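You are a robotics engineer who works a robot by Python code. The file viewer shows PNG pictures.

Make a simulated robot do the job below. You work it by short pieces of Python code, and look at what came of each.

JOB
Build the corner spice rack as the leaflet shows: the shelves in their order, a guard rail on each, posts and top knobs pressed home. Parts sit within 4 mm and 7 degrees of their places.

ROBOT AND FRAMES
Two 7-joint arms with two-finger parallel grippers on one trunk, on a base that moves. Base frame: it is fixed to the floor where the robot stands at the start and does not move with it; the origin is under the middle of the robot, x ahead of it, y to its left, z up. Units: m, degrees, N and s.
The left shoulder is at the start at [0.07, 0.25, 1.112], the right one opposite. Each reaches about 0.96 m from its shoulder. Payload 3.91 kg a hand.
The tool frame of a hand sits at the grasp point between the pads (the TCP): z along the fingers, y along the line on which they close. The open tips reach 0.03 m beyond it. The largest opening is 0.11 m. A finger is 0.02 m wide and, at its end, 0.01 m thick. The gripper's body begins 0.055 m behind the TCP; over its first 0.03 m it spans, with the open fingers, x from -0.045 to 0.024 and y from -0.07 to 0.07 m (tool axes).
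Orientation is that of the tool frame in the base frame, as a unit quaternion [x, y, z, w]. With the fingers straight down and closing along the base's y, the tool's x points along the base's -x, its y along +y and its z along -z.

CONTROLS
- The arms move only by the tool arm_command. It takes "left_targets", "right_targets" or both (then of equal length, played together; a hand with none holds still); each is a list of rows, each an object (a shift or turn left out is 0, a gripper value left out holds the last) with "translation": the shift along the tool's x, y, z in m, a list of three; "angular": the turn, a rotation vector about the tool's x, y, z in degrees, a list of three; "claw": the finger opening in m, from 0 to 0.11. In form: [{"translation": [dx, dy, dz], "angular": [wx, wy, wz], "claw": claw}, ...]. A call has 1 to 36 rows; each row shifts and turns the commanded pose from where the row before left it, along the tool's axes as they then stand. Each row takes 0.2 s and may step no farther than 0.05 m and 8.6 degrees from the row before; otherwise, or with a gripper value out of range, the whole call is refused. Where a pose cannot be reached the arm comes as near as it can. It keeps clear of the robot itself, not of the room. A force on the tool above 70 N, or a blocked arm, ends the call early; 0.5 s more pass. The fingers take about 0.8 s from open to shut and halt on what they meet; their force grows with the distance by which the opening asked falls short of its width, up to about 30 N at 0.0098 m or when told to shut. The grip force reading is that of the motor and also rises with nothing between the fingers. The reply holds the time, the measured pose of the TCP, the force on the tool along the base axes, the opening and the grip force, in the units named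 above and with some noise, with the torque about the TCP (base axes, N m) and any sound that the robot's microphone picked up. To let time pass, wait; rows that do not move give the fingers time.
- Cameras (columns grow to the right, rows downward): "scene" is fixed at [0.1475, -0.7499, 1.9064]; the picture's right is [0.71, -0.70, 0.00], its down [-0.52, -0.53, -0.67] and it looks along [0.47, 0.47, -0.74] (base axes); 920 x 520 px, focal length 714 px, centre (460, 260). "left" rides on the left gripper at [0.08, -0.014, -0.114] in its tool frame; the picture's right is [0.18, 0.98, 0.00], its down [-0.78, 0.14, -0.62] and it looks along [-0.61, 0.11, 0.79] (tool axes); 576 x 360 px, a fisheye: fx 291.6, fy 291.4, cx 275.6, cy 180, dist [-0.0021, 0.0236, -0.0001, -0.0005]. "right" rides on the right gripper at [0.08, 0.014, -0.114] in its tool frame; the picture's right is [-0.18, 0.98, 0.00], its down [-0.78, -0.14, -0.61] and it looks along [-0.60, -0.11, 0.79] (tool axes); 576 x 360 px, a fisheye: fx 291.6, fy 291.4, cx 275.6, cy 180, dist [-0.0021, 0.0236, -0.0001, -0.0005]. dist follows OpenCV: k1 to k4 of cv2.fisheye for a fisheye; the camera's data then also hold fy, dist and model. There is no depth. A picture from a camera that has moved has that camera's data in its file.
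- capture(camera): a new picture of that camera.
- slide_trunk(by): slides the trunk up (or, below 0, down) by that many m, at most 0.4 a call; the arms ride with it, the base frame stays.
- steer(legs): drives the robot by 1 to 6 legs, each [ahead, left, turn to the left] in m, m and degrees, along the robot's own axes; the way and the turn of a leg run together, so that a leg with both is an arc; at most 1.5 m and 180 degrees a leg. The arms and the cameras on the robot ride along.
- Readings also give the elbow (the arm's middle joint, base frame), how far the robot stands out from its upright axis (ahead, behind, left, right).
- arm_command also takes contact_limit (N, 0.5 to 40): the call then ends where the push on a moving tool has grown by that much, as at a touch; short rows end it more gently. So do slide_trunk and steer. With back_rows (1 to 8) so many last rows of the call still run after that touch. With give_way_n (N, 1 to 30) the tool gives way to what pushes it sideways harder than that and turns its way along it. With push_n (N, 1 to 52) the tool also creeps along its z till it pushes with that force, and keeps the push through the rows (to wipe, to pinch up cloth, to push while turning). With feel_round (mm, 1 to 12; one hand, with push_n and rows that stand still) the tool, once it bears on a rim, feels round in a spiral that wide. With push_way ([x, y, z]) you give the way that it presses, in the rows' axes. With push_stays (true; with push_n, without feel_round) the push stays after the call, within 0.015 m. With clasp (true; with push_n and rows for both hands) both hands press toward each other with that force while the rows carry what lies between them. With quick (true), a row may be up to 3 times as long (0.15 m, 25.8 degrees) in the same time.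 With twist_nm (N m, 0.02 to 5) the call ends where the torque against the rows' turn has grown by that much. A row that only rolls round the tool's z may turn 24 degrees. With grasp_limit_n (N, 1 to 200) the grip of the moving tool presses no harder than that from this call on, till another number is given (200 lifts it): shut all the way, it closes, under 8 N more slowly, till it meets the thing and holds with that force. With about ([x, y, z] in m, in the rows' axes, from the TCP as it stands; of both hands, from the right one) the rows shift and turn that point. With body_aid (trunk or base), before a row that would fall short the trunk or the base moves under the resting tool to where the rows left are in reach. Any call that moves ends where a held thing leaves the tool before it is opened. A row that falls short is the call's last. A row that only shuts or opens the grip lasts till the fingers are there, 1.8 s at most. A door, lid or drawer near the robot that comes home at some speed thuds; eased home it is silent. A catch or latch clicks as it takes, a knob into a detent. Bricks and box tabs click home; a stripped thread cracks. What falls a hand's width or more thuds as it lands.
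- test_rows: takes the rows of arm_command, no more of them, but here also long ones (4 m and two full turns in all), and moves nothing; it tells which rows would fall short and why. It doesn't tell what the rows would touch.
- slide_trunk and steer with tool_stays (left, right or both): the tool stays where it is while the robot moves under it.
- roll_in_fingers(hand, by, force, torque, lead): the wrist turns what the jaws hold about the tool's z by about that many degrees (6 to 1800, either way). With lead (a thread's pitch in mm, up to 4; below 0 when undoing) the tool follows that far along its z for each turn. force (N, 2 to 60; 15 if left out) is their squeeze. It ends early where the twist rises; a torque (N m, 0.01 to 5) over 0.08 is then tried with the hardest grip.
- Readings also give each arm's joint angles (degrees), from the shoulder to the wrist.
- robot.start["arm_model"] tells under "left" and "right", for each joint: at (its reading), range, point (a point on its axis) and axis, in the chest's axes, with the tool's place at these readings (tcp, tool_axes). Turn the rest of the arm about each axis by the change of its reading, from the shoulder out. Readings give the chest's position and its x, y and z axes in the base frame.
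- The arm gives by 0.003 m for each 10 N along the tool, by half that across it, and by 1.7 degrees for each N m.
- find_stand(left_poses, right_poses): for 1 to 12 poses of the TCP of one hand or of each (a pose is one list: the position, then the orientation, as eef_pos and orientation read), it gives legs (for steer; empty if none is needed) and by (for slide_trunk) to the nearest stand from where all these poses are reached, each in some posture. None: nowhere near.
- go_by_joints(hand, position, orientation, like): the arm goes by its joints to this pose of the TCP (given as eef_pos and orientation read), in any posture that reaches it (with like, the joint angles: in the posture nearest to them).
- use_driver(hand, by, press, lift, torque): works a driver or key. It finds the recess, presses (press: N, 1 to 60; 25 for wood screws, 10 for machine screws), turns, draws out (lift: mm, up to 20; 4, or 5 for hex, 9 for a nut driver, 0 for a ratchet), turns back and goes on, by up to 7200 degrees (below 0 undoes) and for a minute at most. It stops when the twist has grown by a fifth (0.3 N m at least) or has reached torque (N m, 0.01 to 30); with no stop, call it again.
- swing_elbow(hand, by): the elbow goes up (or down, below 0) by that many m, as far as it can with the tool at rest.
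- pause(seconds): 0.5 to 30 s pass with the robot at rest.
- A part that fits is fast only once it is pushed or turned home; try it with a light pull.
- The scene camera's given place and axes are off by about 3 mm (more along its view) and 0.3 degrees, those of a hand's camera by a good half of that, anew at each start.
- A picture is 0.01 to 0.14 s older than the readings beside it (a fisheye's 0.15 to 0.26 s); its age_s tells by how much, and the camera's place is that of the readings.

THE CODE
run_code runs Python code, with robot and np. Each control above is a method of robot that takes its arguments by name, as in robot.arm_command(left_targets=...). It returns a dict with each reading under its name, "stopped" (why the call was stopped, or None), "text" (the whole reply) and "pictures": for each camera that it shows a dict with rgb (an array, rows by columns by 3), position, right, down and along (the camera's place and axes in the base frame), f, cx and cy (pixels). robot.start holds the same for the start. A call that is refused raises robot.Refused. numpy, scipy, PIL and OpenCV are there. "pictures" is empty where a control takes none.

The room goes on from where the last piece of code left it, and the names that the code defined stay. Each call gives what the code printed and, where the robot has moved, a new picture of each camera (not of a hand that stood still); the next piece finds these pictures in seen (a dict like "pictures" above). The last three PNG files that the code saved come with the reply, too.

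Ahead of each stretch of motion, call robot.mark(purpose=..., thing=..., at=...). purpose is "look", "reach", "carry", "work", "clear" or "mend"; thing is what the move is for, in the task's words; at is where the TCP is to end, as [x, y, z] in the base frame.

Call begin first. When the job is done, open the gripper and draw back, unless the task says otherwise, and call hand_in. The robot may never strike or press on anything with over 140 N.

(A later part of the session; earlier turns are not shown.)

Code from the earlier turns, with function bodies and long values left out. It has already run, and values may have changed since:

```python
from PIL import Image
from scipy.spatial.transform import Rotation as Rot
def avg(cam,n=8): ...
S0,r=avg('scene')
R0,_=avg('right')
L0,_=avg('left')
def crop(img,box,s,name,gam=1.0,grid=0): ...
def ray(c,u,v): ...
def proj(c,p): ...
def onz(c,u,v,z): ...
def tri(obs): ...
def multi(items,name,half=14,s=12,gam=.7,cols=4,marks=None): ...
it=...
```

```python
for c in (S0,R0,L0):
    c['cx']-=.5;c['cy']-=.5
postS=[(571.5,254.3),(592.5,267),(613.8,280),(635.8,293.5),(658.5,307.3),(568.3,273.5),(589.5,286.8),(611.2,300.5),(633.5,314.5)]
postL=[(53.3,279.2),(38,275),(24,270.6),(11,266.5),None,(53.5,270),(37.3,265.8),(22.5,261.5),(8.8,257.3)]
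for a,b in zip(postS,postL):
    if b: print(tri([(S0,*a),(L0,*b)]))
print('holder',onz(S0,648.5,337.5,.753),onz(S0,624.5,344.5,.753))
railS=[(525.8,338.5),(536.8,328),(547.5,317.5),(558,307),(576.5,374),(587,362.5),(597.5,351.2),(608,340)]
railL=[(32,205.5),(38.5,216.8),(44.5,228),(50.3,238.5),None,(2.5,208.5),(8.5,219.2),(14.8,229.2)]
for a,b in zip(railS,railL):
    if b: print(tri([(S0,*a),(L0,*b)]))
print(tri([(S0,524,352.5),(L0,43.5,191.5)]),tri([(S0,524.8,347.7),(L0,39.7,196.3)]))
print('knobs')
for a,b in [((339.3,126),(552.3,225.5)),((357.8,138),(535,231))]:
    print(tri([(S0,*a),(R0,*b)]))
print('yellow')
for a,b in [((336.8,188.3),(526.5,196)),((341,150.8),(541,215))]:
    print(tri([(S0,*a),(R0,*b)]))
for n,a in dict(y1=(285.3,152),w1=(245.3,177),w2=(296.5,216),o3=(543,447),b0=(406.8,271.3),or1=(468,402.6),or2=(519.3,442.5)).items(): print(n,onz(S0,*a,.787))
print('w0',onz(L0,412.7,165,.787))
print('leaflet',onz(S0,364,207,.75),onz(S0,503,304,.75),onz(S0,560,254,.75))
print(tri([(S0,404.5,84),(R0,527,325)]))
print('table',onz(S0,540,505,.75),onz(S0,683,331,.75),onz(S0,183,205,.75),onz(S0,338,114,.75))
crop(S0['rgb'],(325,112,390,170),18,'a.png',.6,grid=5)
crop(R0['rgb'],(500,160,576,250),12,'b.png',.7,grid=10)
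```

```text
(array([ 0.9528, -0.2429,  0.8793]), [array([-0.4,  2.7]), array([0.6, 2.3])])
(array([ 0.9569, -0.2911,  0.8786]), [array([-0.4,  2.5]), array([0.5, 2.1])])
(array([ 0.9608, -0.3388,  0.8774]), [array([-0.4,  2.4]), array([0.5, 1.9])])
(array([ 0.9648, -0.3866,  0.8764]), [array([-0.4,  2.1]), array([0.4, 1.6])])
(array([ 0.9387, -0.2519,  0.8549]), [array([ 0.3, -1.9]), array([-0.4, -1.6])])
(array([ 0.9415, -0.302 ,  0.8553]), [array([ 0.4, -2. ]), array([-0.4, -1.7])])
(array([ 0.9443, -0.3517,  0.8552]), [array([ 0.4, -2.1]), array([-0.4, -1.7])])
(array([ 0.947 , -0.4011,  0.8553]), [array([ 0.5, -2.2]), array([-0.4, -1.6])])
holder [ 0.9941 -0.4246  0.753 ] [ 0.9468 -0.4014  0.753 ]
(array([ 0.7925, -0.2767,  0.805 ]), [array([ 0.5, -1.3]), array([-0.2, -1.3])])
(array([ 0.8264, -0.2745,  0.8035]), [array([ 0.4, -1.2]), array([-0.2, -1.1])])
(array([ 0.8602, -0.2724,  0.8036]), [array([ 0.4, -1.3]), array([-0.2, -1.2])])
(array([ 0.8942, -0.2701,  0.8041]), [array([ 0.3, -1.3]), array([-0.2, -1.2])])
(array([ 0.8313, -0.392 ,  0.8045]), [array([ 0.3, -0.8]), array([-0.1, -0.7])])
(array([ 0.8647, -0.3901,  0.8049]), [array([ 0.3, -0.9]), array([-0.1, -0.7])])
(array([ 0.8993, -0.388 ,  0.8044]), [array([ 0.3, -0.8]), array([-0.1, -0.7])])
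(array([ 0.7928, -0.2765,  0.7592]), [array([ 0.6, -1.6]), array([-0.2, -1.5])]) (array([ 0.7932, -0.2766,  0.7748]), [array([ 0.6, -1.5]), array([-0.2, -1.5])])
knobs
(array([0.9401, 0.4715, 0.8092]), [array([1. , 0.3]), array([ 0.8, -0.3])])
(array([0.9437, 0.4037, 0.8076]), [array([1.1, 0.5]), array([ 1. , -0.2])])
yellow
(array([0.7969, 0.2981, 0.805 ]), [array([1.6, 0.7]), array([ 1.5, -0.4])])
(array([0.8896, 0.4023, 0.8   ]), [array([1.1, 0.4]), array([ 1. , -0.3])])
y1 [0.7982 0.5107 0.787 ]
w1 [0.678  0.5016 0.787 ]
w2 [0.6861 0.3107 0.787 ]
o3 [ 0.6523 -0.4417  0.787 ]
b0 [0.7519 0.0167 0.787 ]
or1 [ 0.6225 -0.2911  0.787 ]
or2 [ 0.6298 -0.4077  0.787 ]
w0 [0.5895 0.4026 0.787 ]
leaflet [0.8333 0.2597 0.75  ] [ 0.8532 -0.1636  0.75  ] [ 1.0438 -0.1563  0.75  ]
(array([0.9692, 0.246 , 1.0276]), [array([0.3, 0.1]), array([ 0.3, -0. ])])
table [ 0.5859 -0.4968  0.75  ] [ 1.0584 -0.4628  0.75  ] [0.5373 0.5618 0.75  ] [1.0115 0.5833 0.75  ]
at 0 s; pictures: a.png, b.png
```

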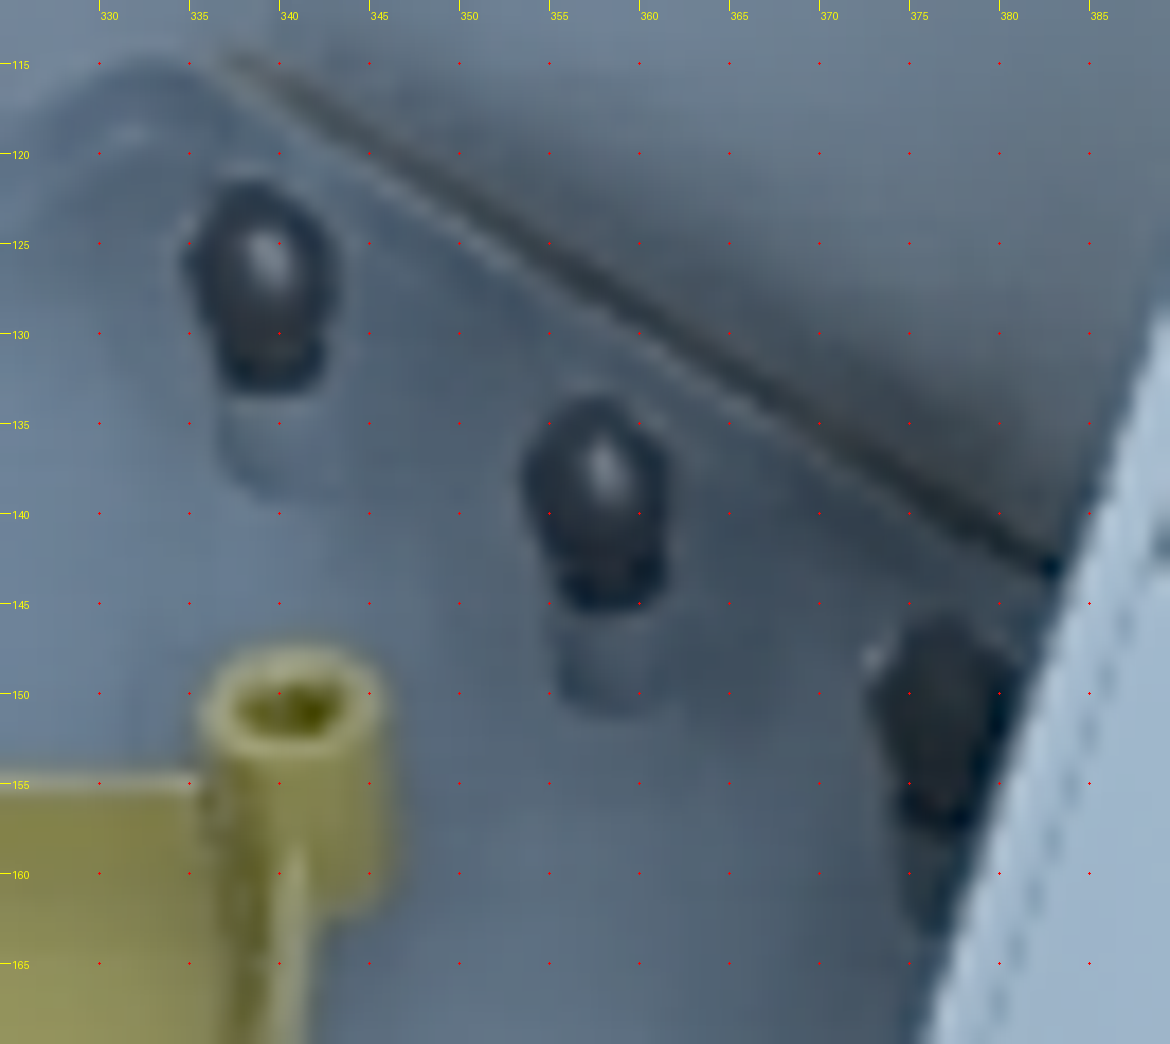

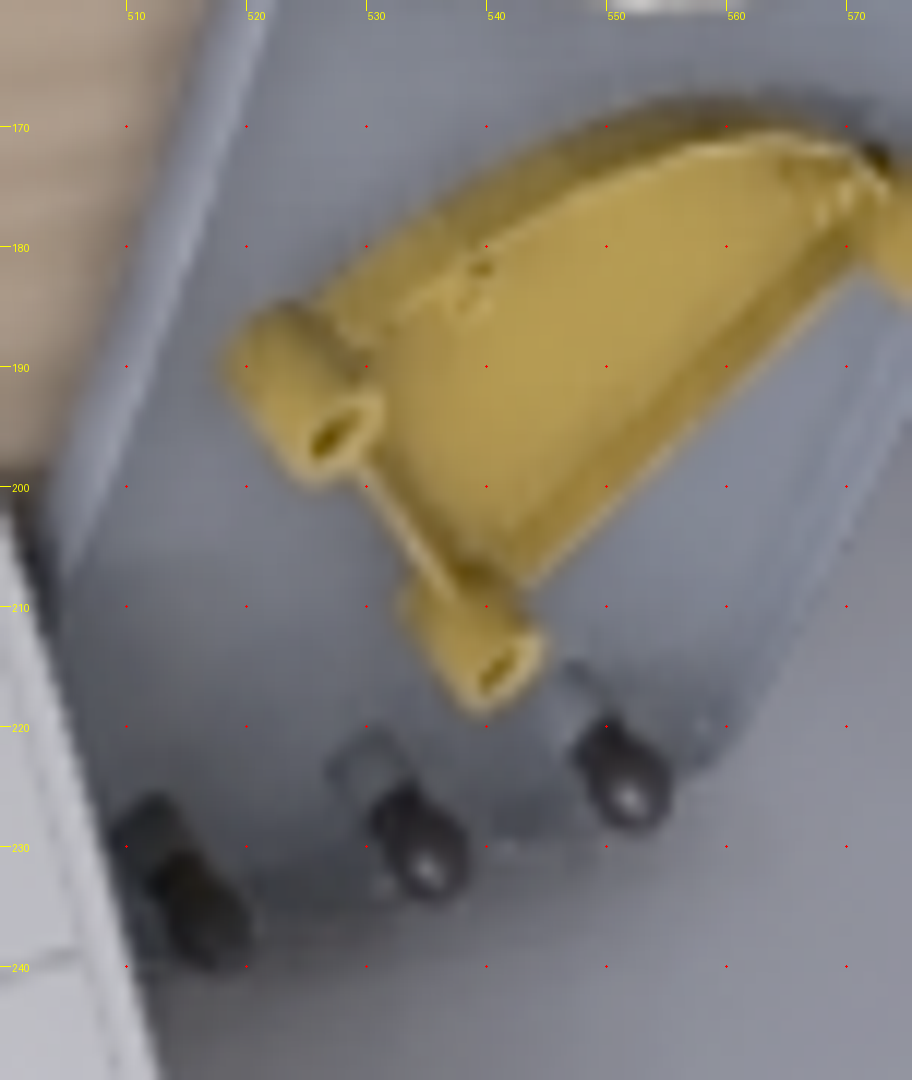

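```python
for a,b in zip(postS[1:5],postL[:4]): print(tri([(S0,*a),(L0,*b)]))
print(onz(S0,*postS[0],.855))
# room corner: vertical line
def vline(obs):
    A=[];b=[]
    for c,u,v in obs:
        o,d=ray(c,u,v); n=np.array([-d[1],d[0]]);n/=np.linalg.norm(n);A.append(n);b.append(n@o[:2])
    return np.linalg.lstsq(np.array(A),np.array(b),rcond=None)[0]
print('corner',vline([(S0,213,2),(S0,254,150),(L0,1160/2.5,505/2.5),(L0,1360/2.5,890/2.5)]))
print('skirting',onz(S0,91,339,0),onz(S0,162,297,0),onz(L0,1222/2.5,58/2.5,0))
print('stool',tri([(S0,150,238),(L0,1250/2.5,265/2.5)]),onz(S0,245,381,0),onz(L0,945/2.5,110/2.5,0))
print('leaflet TR', [onz(S0,562,173,z) for z in (1.0,1.02,1.03)])
def Q(yaw=0,pitch=0):
    return (Rot.from_euler('z',yaw,degrees=True)*Rot.from_euler('y',-pitch,degrees=True)*Rot.from_quat([0,1,0,0]))
def pose(p,yaw=0,pitch=0): return list(map(float,p))+list(map(float,Q(yaw,pitch).as_quat()))
rp=[pose([.994,-.425,.83]),pose([.985,-.225,.83]),pose([.994,-.425,.96]),pose([.63,.066,.86]),pose([.75,.017,.86]),pose([.707,-.109,.86]),pose([.62,-.35,.80])]
lp=[pose([.95,.48,.82]),pose([.95,.34,.82]),pose([.6,.4,.8])]
print(robot.find_stand(left_poses=lp,right_poses=rp))
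crop(S0['rgb'],(130,100,290,280),6,'a.png',.7,grid=10)
crop(S0['rgb'],(0,200,420,520),3,'b.png',.6)
```

```text
(array([ 0.9856, -0.2743,  0.8552]), [array([ 0.3, -2.1]), array([-0.5, -1.7])])
(array([ 0.9884, -0.3242,  0.8556]), [array([ 0.4, -2.2]), array([-0.4, -1.7])])
(array([ 0.9915, -0.3739,  0.8551]), [array([ 0.4, -2.2]), array([-0.4, -1.7])])
(array([ 0.9948, -0.4234,  0.8549]), [array([ 0.5, -2.3]), array([-0.4, -1.7])])
[ 0.978  -0.2268  0.855 ]
corner [0.9904 1.104 ]
skirting [0.2501 1.0616 0.    ] [0.5033 1.058  0.    ] [0.256  1.0574 0.    ]
stool (array([0.5496, 1.0644, 0.2553]), [array([-0.6, -0.3]), array([-0.6, -0. ])]) [0.5175 0.5729 0.    ] [0.5197 0.5845 0.    ]
leaflet TR [array([ 1.0139, -0.1524,  1.    ]), array([ 0.9947, -0.1655,  1.02  ]), array([ 0.9852, -0.1721,  1.03  ])]
{'stopped': None, 'text': 'legs: [[0.225, 0.0, 0.0]]\nby: 0.0', 'legs': [[0.225, 0.0, 0.0]], 'by': 0.0, 'pictures': {}}
at 0 s; pictures: scene, a.png, b.png
```

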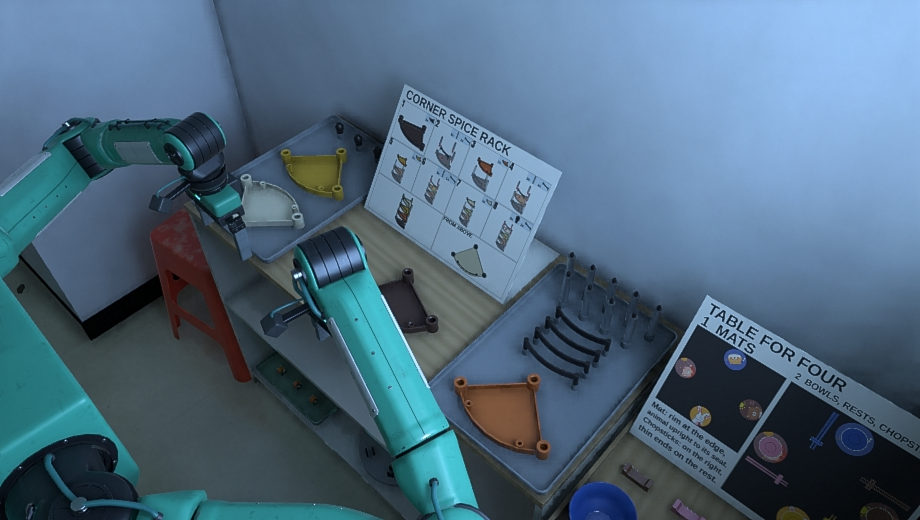

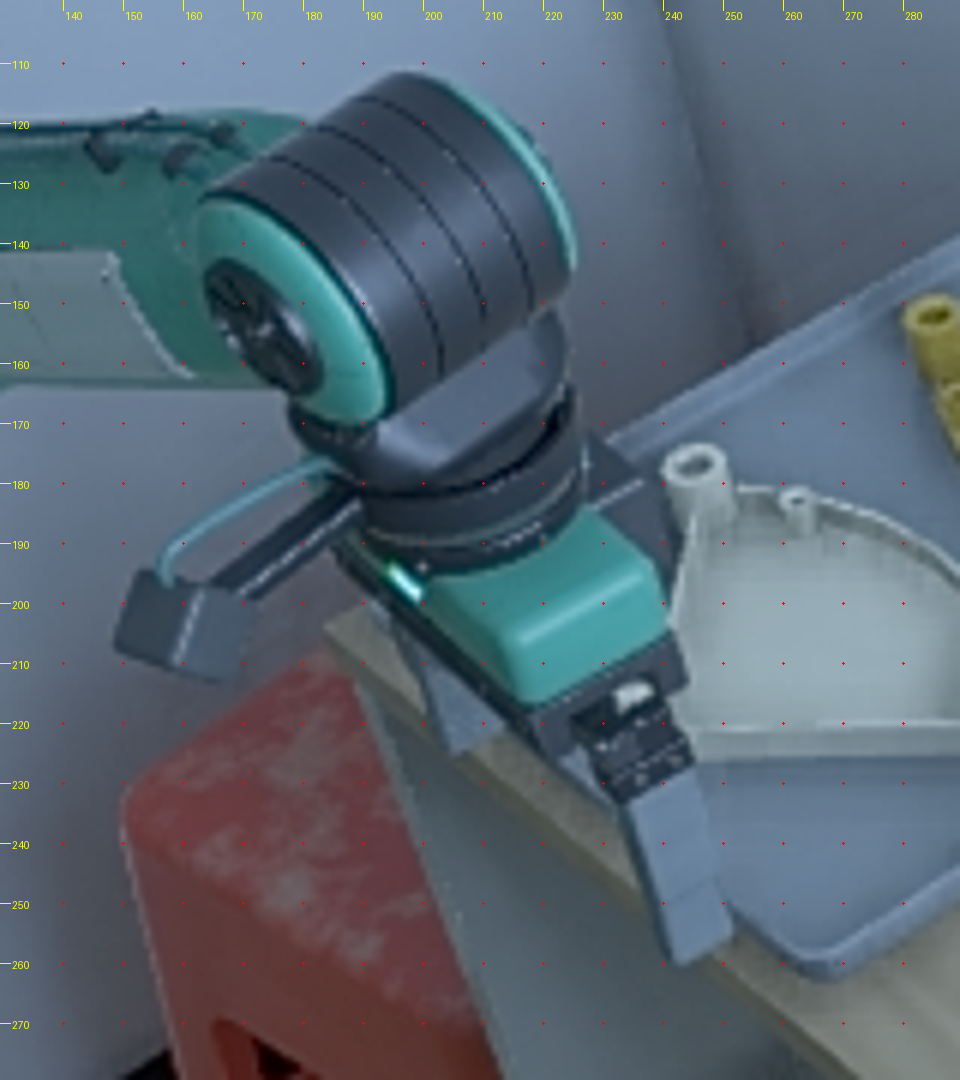

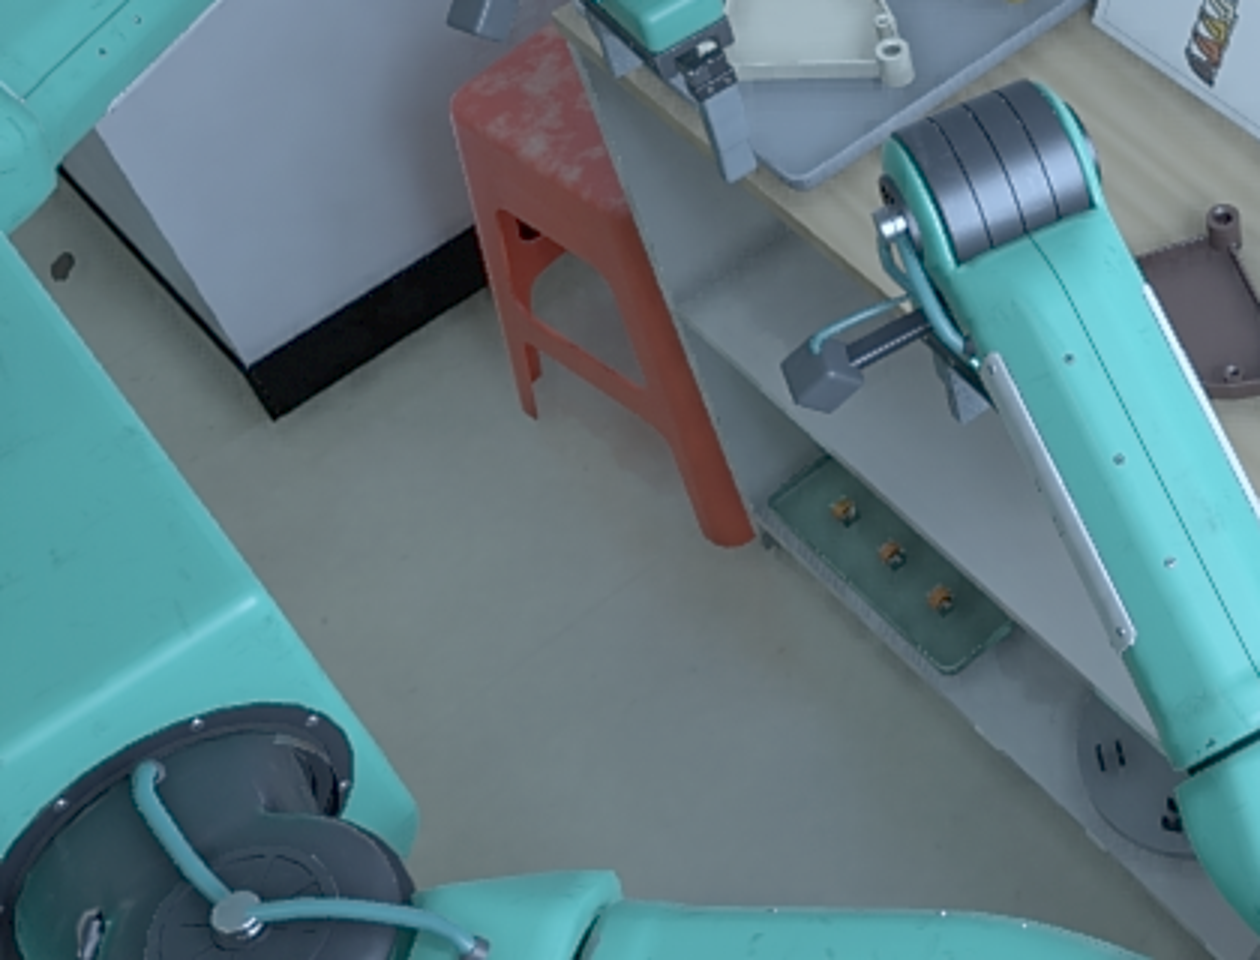

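```python
for p in [(0.29,0,0.3),(0.29,0,0.0),(0.29,0.25,0.2),(0.29,-0.25,0.2),(0.35,0,0.2),(0.25,0,.2),(.2,0,.2),(.2,.25,.2)]: print(p,proj(S0,p))
print('unit foot',onz(S0,256,383,0), 'low tray', [onz(S0,316,424,z) for z in (.05,.1,.15)])
print(tri([(S0,316,424),(L0,737/2.5,103/2.5),(R0,1008/2.5,68/2.5)]))
print('table front',[onz(L0,u/2.5,v/2.5,.75) for u,v in [(100,248),(600,272),(1210,380)]])
r=robot.capture(camera='right');print(r.keys())
st=robot.start
def totool(c,u,v,axis,val,pos,q):
    R=Rot.from_quat(q);o,d=ray(c,u,v);o=R.inv().apply(o-pos);d=R.inv().apply(d)
    return o+d*(val-o[axis])/d[axis]
for n,u,v in [('railTL',268,567),('railTR',1140,465),('railBR',1178,612),('railBL',238,670),('greenTL',245,700),('greenTR',1165,610),('greenR',1260,790),('greenL',185,860),('carR',1200,580)]:
    print(n,totool(R0,u/2.5,v/2.5,0,.024,np.array(st['right_eef_pos']),st['right_orientation']))
for n,u,v,y in [('tipR near',962,268,.055),('tipR far',932,345,.055),('tipR',932,273,.055),('tipL',458,348,-.055),('tipLfar',480,410,-.055)]:
    print(n,totool(R0,u/2.5,v/2.5,1,y,np.array(st['right_eef_pos']),st['right_orientation']))
ps=[robot.capture(camera='right')['pictures']['right'] for i in range(5)]
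for p in ps: print(repr(list(p['position'])),p['along'])
print(st['right_eef_pos'],st['right_orientation'])
```

```text
(0.29, 0, 0.3) [271.5992 524.2747]
(0.29, 0, 0.0) [294.385  569.7732]
(0.29, 0.25, 0.2) [222.3389 470.1773]
(0.29, -0.25, 0.2) [346.0513 622.0067]
(0.35, 0, 0.2) [300.5003 523.1399]
(0.25, 0, 0.2) [265.7186 552.8607]
(0.2, 0, 0.2) [247.5865 568.3545]
(0.2, 0.25, 0.2) [190.8537 494.2244]
unit foot [0.5377 0.5427 0.    ] low tray [array([0.5726, 0.2703, 0.05  ]), array([0.5611, 0.2429, 0.1   ]), array([0.5497, 0.2154, 0.15  ])]
(array([0.5718, 0.2546, 0.0805]), [array([ 1.6, -1.6]), array([ 0.4, -0.7]), array([-0.4, -0.8])])
table front [array([ 0.5855, -0.2208,  0.75  ]), array([0.5678, 0.1315, 0.75  ]), array([0.5522, 0.5692, 0.75  ])]
dict_keys(['stopped', 'text', 'taken', 'pictures'])
railTL [ 0.024  -0.0551 -0.0529]
railTR [ 0.024   0.0594 -0.0556]
railBR [ 0.024   0.0534 -0.077 ]
railBL [ 0.024  -0.0513 -0.071 ]
greenTL [ 0.024  -0.0479 -0.0755]
greenTR [ 0.024   0.0521 -0.0764]
greenR [ 0.024   0.0529 -0.0968]
greenL [ 0.024  -0.0476 -0.0963]
carR [ 0.024   0.0578 -0.0738]
tipR near [0.0229 0.055  0.003 ]
tipR far [-0.0054  0.055   0.0235]
tipR [0.0127 0.055  0.023 ]
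tipL [ 0.0071 -0.055   0.0353]
tipLfar [-0.0105 -0.055   0.0337]
[np.float64(0.3733), np.float64(-0.198), np.float64(1.1675)] [ 0.6044 -0.1106 -0.789 ]
[np.float64(0.3733), np.float64(-0.198), np.float64(1.1675)] [ 0.6044 -0.1106 -0.789 ]
[np.float64(0.3733), np.float64(-0.198), np.float64(1.1675)] [ 0.6044 -0.1106 -0.789 ]
[np.float64(0.3733), np.float64(-0.198), np.float64(1.1675)] [ 0.6044 -0.1106 -0.789 ]
[np.float64(0.3733), np.float64(-0.198), np.float64(1.1675)] [ 0.6044 -0.1106 -0.789 ]
[0.454, -0.2132, 1.0537] [-0.001, 1.0, 0.0, 0.0]
at 0 s; pictures: none, as the robot has not moved
```

```python
robot.mark(purpose='reach',thing='posts (stand closer to the bench)',at=[0.664,-0.213,1.054])
r=robot.steer(legs=[[0.21,0,0]]);print(r['text'])
def snap(cam,n=6):
    c,_=avg(cam,n);c['cx']-=.5;c['cy']-=.5;c['name']=cam;return c
S0['name']='scene';R0['name']='right';L0['name']='left'
S1=snap('scene');R1=snap('right');L1=snap('left')
for c in (R1,L1): print(c['position'],c['along'])
crop(R1['rgb'],(0,0,576,360),2.5,'a.png',.7)
crop(L1['rgb'],(0,0,576,360),2.5,'b.png',.7)
t=robot.test_rows(right_targets=[{'translation':[0,0,0]}]);print(t)
```

```text
clock: 2.2
left_eef_pos: [0.6902, 0.1664, 1.0173]
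left_orientation: [-0.005, 1.0, -0.001, -0.002]
left_ft_force: [0.5, 0.0, 0.4]
left_ft_torque: [0.01, -0.01, -0.01]
left_finger_gap: 0.11
left_gripper_force: 0.0
left_joint angles: [77.2, 38.8, -58.4, 120.0, 93.0, -115.3, 79.1]
left_elbow: [0.6029, 0.4922, 1.0524]
right_eef_pos: [0.6723, -0.2082, 1.0542]
right_orientation: [-0.004, 1.0, 0.001, -0.002]
right_ft_force: [-0.1, -0.2, 0.2]
right_ft_torque: [0.0, 0.01, -0.04]
right_finger_gap: 0.1098
right_gripper_force: 0.1
right_joint angles: [82.6, 47.3, -57.6, 122.9, -79.2, 115.2, -103.4]
right_elbow: [0.5748, -0.5311, 1.0856]
trunk travel left (down, up): [-0.546, 0.394]
robot x, y, heading: [0.215, 0.0024, 0.4]
stands out: [0.521, 0.29, 0.57, 0.614]
chest position: [0.2222, -0.0001, 1.1118]
chest axes: [[1.0, 0.0076, -0.0044], [-0.0076, 1.0, 0.0002], [0.0044, -0.0002, 1.0]]
[ 0.5933 -0.1956  1.1673] [ 0.6035 -0.1056 -0.7903]
[0.6102 0.1535 1.1299] [ 0.6024  0.1141 -0.79  ]
{'stopped': None, 'text': 'every row is in reach', 'every row is in reach': '', 'pictures': {}}
at 2 s; pictures: scene, right, left, a.png, b.png
```

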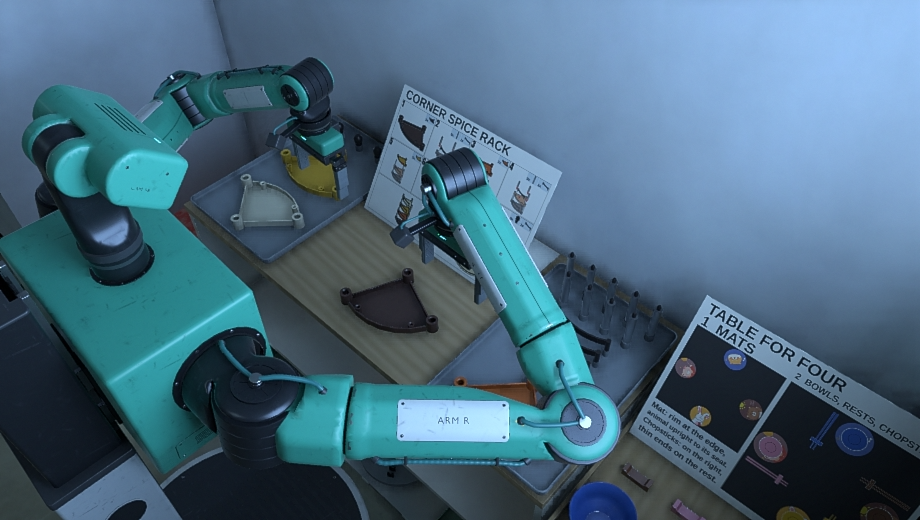

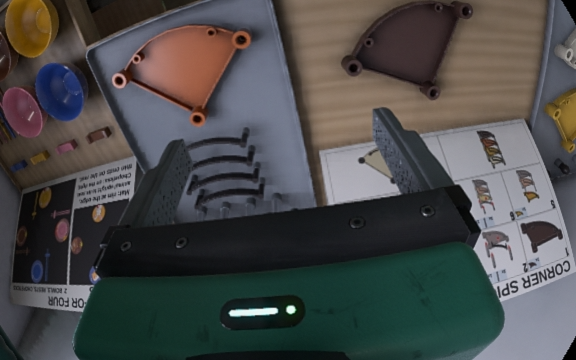

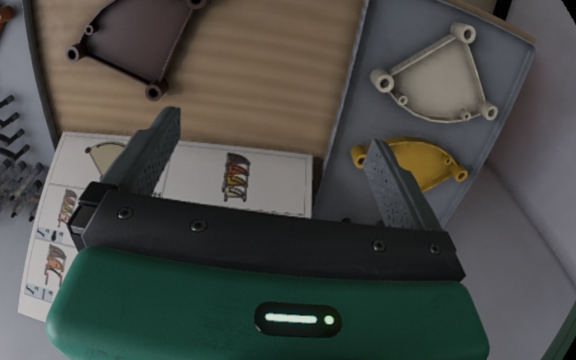

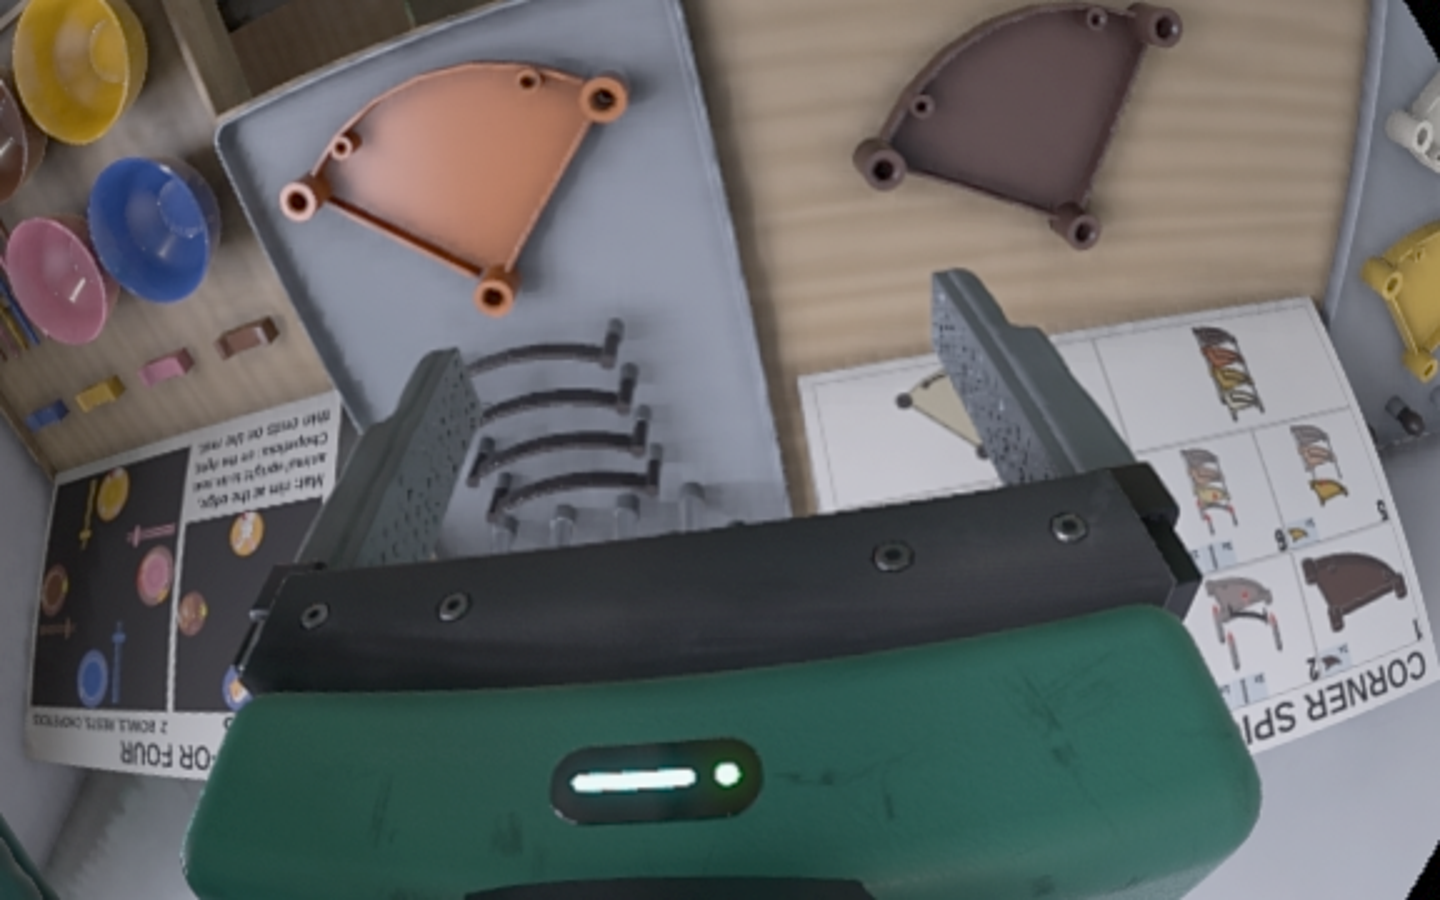

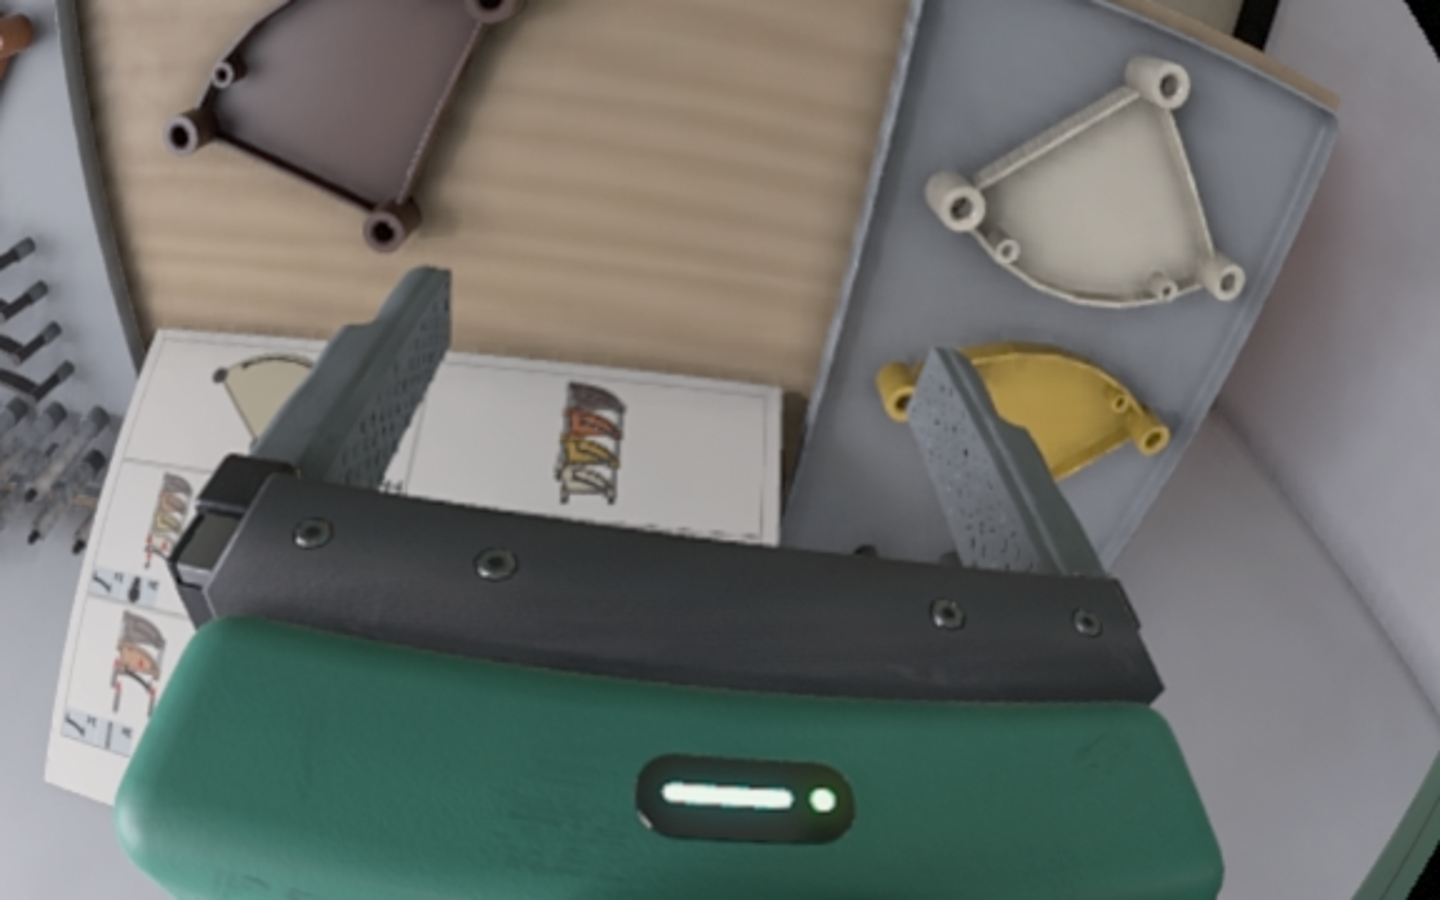

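```python
from scipy.ndimage import map_coordinates, gaussian_filter
from scipy.optimize import least_squares, minimize
from PIL import ImageDraw
def fimg(c):
    if '_f' not in c: c['_f']=(c['rgb']/255.)**.6
    return c['_f']
def samp(c,uv):
    f=fimg(c); return np.stack([map_coordinates(f[...,k],[uv[...,1],uv[...,0]],order=1,mode='nearest') for k in range(3)],-1)
def circ(p,r,n=48):
    a=np.linspace(0,2*np.pi,n,endpoint=False); return np.asarray(p)+r*np.stack([np.cos(a),np.sin(a),0*a],1)
def edge_score(c,uv,closed=True,d=.7):
    t=np.roll(uv,-1,0)-np.roll(uv,1,0) if closed else np.gradient(uv,axis=0)
    n=np.stack([t[:,1],-t[:,0]],1);n/=np.linalg.norm(n,axis=1)[:,None]+1e-9
    g=np.linalg.norm(samp(c,uv+d*n)-samp(c,uv-d*n),axis=1)
    return np.mean(np.sqrt(g+.003))
def fitring(c,p,radii=(.012,.0068),rng=4):
    U=[proj(c,circ(p,r)) for r in radii]
    f=lambda o:-sum(edge_score(c,u+o) for u in U)
    g=np.arange(-rng,rng+.01,1.);best=min(((f(np.array([a,b])),a,b) for a in g for b in g))
    o=np.array(best[1:]);res=minimize(f,o,method='Nelder-Mead',options=dict(xatol=.03,fatol=1e-5,initial_simplex=[o,o+[.5,0],o+[0,.5]]))
    return proj(c,p)+res.x,[u+res.x for u in U]
def tiles(items,name,half=14,s=8,gam=.6,cols=6):
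    W=int(2*half*s); n=len(items); rows=(n+cols-1)//cols
    out=Image.new('RGB',(W*min(cols,n),W*rows))
    for i,(c,uv,curves,lab) in enumerate(items):
        u0=int(round(uv[0]))-half;v0=int(round(uv[1]))-half
        a=(255*(c['rgb']/255.)**gam).astype(np.uint8)
        im=Image.fromarray(a).crop((u0,v0,u0+2*half,v0+2*half)).resize((W,W),Image.BICUBIC);d=ImageDraw.Draw(im)
        for cu in curves:
            for q in np.atleast_2d(cu):
                X=(q[0]+.5-u0)*s;Y=(q[1]+.5-v0)*s; d.rectangle([X-.5,Y-.5,X+.5,Y+.5],fill=(0,255,0))
        d.text((2,2),lab+' @%d,%d'%(u0,v0),fill=(255,255,0))
        out.paste(im,((i%cols)*W,(i//cols)*W))
    out.save(name)
V=dict(S0=S0,S1=S1,R0=R0,R1=R1,L0=L0,L1=L1)
man={'bC':dict(S1=(406.8,271.3),R1=(432.5,92.5),L1=(152.7,92.3)),
'bA':dict(S1=(431.3,319),R1=(353.3,67.3),L1=(72.3,53.8),R0=(359.5,187.5)),
'bB':dict(S1=(345,292),R1=(466,10.8),R0=(454.5,139),L0=(189.4,153.3)),
'oC':dict(S0=(533.6,378.5),R1=(196.7,118.2),L0=(9,179)),
'oA':dict(S0=(543,447),R1=(118.3,80)),
'oB':dict(S0=(460,381.6),R1=(241.7,39.2),R0=(273.3,172.6),L0=(23.8,141.3)),
'wC':dict(S1=(235.5,217.5),L1=(467.5,33.5),L0=(412.7,165)),
'wB':dict(S1=(296.5,216),L1=(385,83),L0=(339,206.5),R0=(542.6,153)),
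'wA':dict(S1=(245.3,177),L1=(491,112)),
'yC':dict(S0=(341,150.8),R0=(541,215),R1=(569.5,147.5)),
'yA':dict(S0=(336.8,188.3),R0=(527,195.5),R1=(556,113.5)),
'yB':dict(S0=(285.3,152),L1=(461.5,175))}
OBS=[];PT={};items=[]
for n,d in man.items():
    p,e=tri([(V[k],*uv) for k,uv in d.items()]);PT[n]=p
    for k,uv in d.items():
        q=onz(V[k],*uv,.785)
        c,U=fitring(V[k],q,rng=1)
        OBS.append((n,k,c,.3));items.append((V[k],c,U,n+k))
tiles(items,'a.png',half=12,s=8,cols=7)
```

```text
at 2 s; pictures: a.png
```

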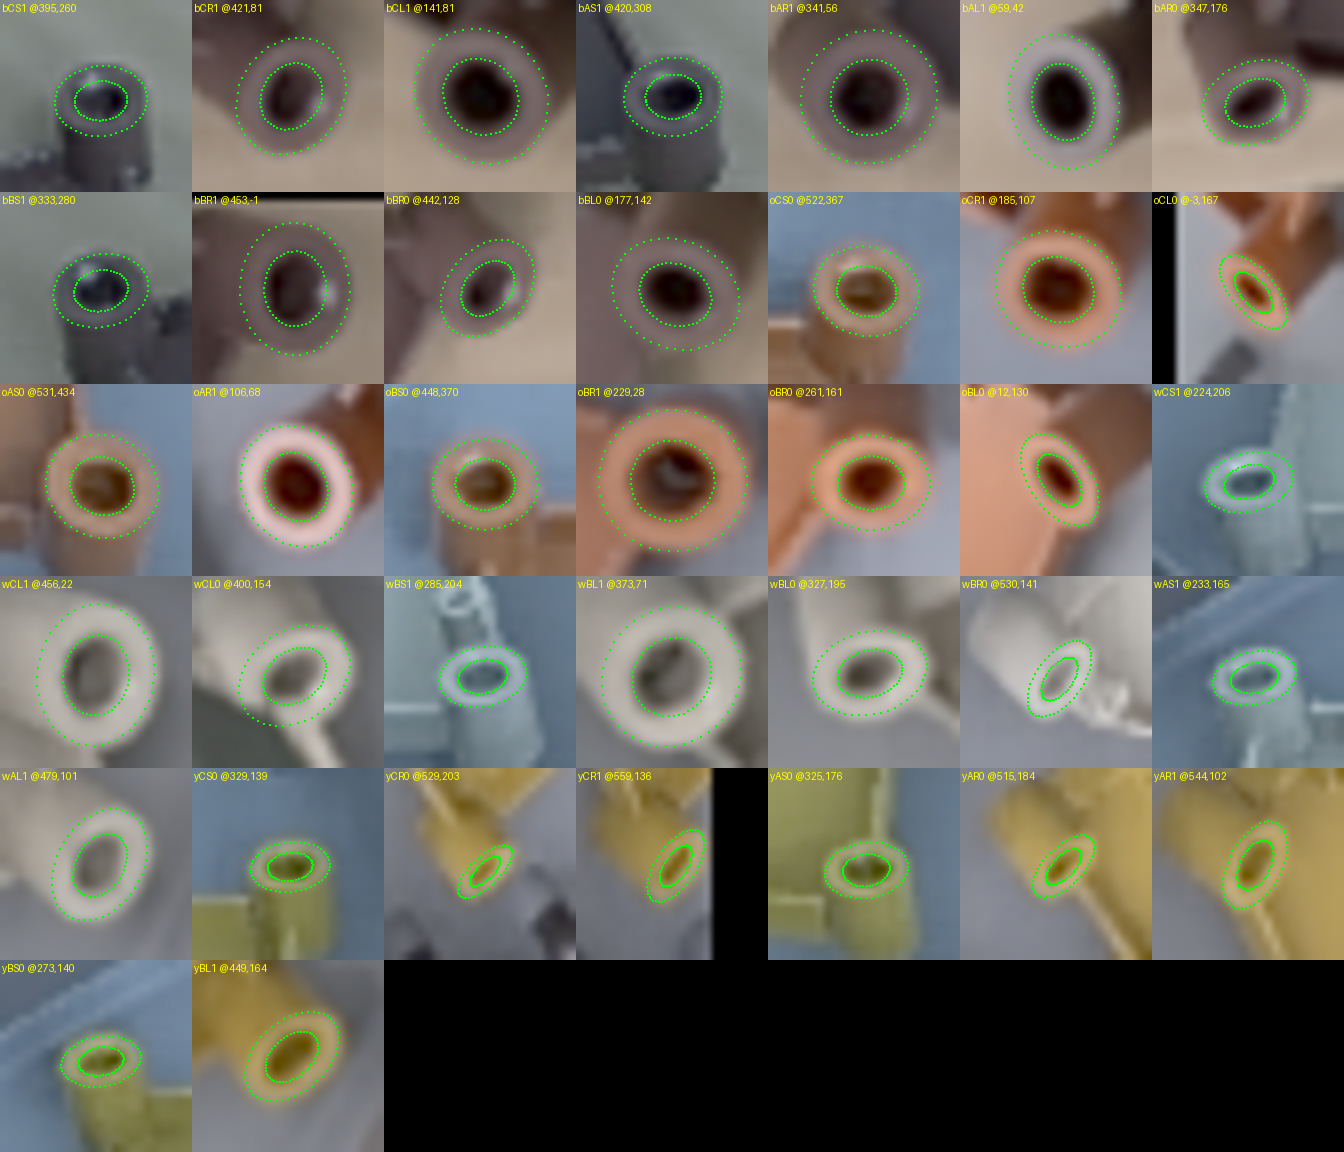

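```python
CAL={k:np.zeros(6) for k in('scene','left','right')}
def cor(c,x=None):
    if x is None: x=CAL[c['name']]
    M=np.stack([c['right'],c['down'],c['along']],1);U,_,Vt=np.linalg.svd(M);M=U@Vt
    d=dict(c);d['position']=c['position']+M@x[:3];M=M@Rot.from_rotvec(x[3:]).as_matrix()
    d['right'],d['down'],d['along']=M.T;return d
for i in range(9):
    OBS.append(('p%d'%i,'S0',np.array(postS[i]),.5))
for i,b in zip([1,2,3,4,5,6,7,8],postL[:4]+postL[5:]):
    OBS.append(('p%d'%i,'L0',np.array(b),.5))
for i in range(9): PT['p%d'%i]=onz(S0,*postS[i],.855)
for i,(a,b) in enumerate(zip(railS,railL)):
    PT['r%d'%i]=onz(S0,*a,.804);OBS.append(('r%d'%i,'S0',np.array(a),.6))
    if b: OBS.append(('r%d'%i,'L0',np.array(b),.8))
for n,d in {'lBR':dict(S0=(502.8,303.7),R1=(319,151),L1=(62.7,131.3)),'lBL':dict(S0=(363.8,206.7),R1=(523,118.3),L1=(312,154.5),R0=(499.5,199.7)),'lTL':dict(S0=(404.6,83.7),R0=(527,325)),'lTR':dict(S0=(562,172.3),L1=(17.3,312.3))}.items():
    PT[n]=tri([(V[k],*uv) for k,uv in d.items()])[0]
    for k,uv in d.items(): OBS.append((n,k,np.array(uv),.8))
GROUPS=[['bA','bB','bC'],[a+b for a in 'oyw' for b in 'ABC'],['p%d'%i for i in range(9)],['r%d'%i for i in range(8)],['lBR','lBL'],['lTL','lTR']]
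TOOLOBS=[]
def ba(verbose=True,sv=(.0003,.0005)):
    names=[n for n in PT if any(o[0]==n for o in OBS)];hv=sorted({o[1] for o in OBS if V[o[1]]['name']!='scene'})
    cams=['scene','left','right']
    x0=np.concatenate([CAL[k] for k in cams]+[np.zeros(6*len(hv))]+[PT[n] for n in names])
    byv={}
    for o in OBS: byv.setdefault(o[1],[]).append(o)
    def unpack(x):
        cal={k:x[6*i:6*i+6] for i,k in enumerate(cams)}
        dv={k:x[18+6*i:24+6*i] for i,k in enumerate(hv)}
        pts=dict(zip(names,x[18+6*len(hv):].reshape(-1,3)));return cal,dv,pts
    def res(x,det=False):
        cal,dv,pts=unpack(x);R=[];D=[]
        for k,ol in byv.items():
            c=cor(V[k],cal[V[k]['name']]+dv.get(k,0))
            e=proj(c,np.array([pts[o[0]] for o in ol]))-np.array([o[2] for o in ol])
            R.append((e/np.array([o[3] for o in ol])[:,None]).ravel())
            D+=[(o[0],k,ee) for o,ee in zip(ol,e)]
        if det: return D
        for k in cams:
            s=1 if k=='scene' else .55
            R.append(cal[k]/(s*np.array([.003,.003,.005,.005,.005,.005])))
        for k in hv: R.append(dv[k]/np.repeat(sv,3))
        for g in GROUPS:
            z=np.array([pts[n][2] for n in g if n in pts]);R.append((z-z.mean())/.0002)
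        L=[]
        for a in 'boyw':
            L+=[np.linalg.norm(pts[a+'A']-pts[a+'C']),np.linalg.norm(pts[a+'B']-pts[a+'C']),np.linalg.norm(pts[a+'A']-pts[a+'B'])/2**.5]
        R.append((np.array(L)-np.mean(L))/.0002)
        return np.concatenate(R)
    s=least_squares(res,x0,x_scale=.001,loss='soft_l1',f_scale=1.5)
    cal,dv,pts=unpack(s.x);CAL.update(cal);PT.update(pts)
    sd=np.sqrt(np.diag(np.linalg.inv(s.jac.T@s.jac)))
    for i,k in enumerate(cams): print(k,np.round(cal[k][:3]*1e3,1),np.round(np.degrees(cal[k][3:]),2),'sd',np.round(sd[6*i:6*i+3]*1e3,1),np.round(np.degrees(sd[6*i+3:6*i+6]),2))
    D=res(s.x,True);print('rms',np.sqrt(np.mean([d[2]**2 for d in D])),'big',[(a,b,np.round(e,1)) for a,b,e in D if np.abs(e).max()>.9])
    if verbose:
        for k in hv: print(k,np.round(dv[k][:3]*1e3,1),np.round(np.degrees(dv[k][3:]),2))
        for n in names: print(n,pts[n])
        print('side',np.linalg.norm(pts['bA']-pts['bC']))
ba()
```

```text
scene [ 1.7 -1.2 -5.3] [ 0.1   0.21 -0.17] sd [2.5 2.5 3.2] [0.1 0.1 0.1]
left [ 0.5 -0.4  2.1] [ 0.01 -0.08  0.1 ] sd [1.3 1.3 2.1] [0.12 0.08 0.08]
right [-0.1 -0.1 -1. ] [ 0.13 -0.04 -0.18] sd [1.3 1.3 2.1] [0.13 0.08 0.08]
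rms 0.31386726405997667 big [('lBL', 'R0', array([-1.1, -0.2])), ('r1', 'L0', array([-0.2,  1. ])), ('r5', 'L0', array([0.4, 1.5])), ('r6', 'L0', array([0.6, 1.3])), ('r7', 'L0', array([0.4, 1.4]))]
L0 [0.  0.  0.1] [-0.    0.    0.02]
L1 [-0.  -0.  -0.1] [ 0.   -0.01 -0.01]
R0 [-0.  -0.1  0.2] [ 0.01 -0.01 -0.02]
R1 [ 0.   0.1 -0.2] [-0.    0.01  0.01]
bC [0.7631 0.018  0.7798]
bA [ 0.7142 -0.1087  0.7798]
bB [0.6365 0.0671 0.78  ]
oC [ 0.7533 -0.3425  0.7835]
oA [ 0.6631 -0.444   0.7836]
oB [ 0.6518 -0.2523  0.7836]
wC [0.5946 0.4041 0.7835]
wB [0.6951 0.3126 0.7836]
wA [0.6862 0.5045 0.7836]
yC [0.908  0.4231 0.7835]
yA [0.8166 0.3227 0.7836]
yB [0.8075 0.5146 0.7836]
p0 [ 0.9902 -0.2274  0.8527]
p1 [ 0.9938 -0.2779  0.8527]
p2 [ 0.9967 -0.3281  0.8527]
p3 [ 0.9994 -0.3782  0.8527]
p4 [ 1.0025 -0.4281  0.8527]
p5 [ 0.9462 -0.2552  0.8527]
p6 [ 0.9492 -0.3057  0.8527]
p7 [ 0.9519 -0.3557  0.8527]
p8 [ 0.9546 -0.4054  0.8527]
r0 [ 0.7993 -0.2798  0.8018]
r1 [ 0.833  -0.2778  0.8018]
r2 [ 0.8671 -0.2757  0.8018]
r3 [ 0.9016 -0.2734  0.8018]
r4 [ 0.8069 -0.3972  0.8018]
r5 [ 0.8391 -0.3957  0.8018]
r6 [ 0.8729 -0.3938  0.8019]
r7 [ 0.9076 -0.3918  0.8018]
lBR [ 0.8573 -0.1683  0.7576]
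lBL [0.8365 0.2536 0.7577]
lTL [0.9892 0.2616 1.0181]
lTR [ 1.0099 -0.1622  1.0181]
side 0.13575668664554438
at 2 s; pictures: none, as the robot has not moved
```

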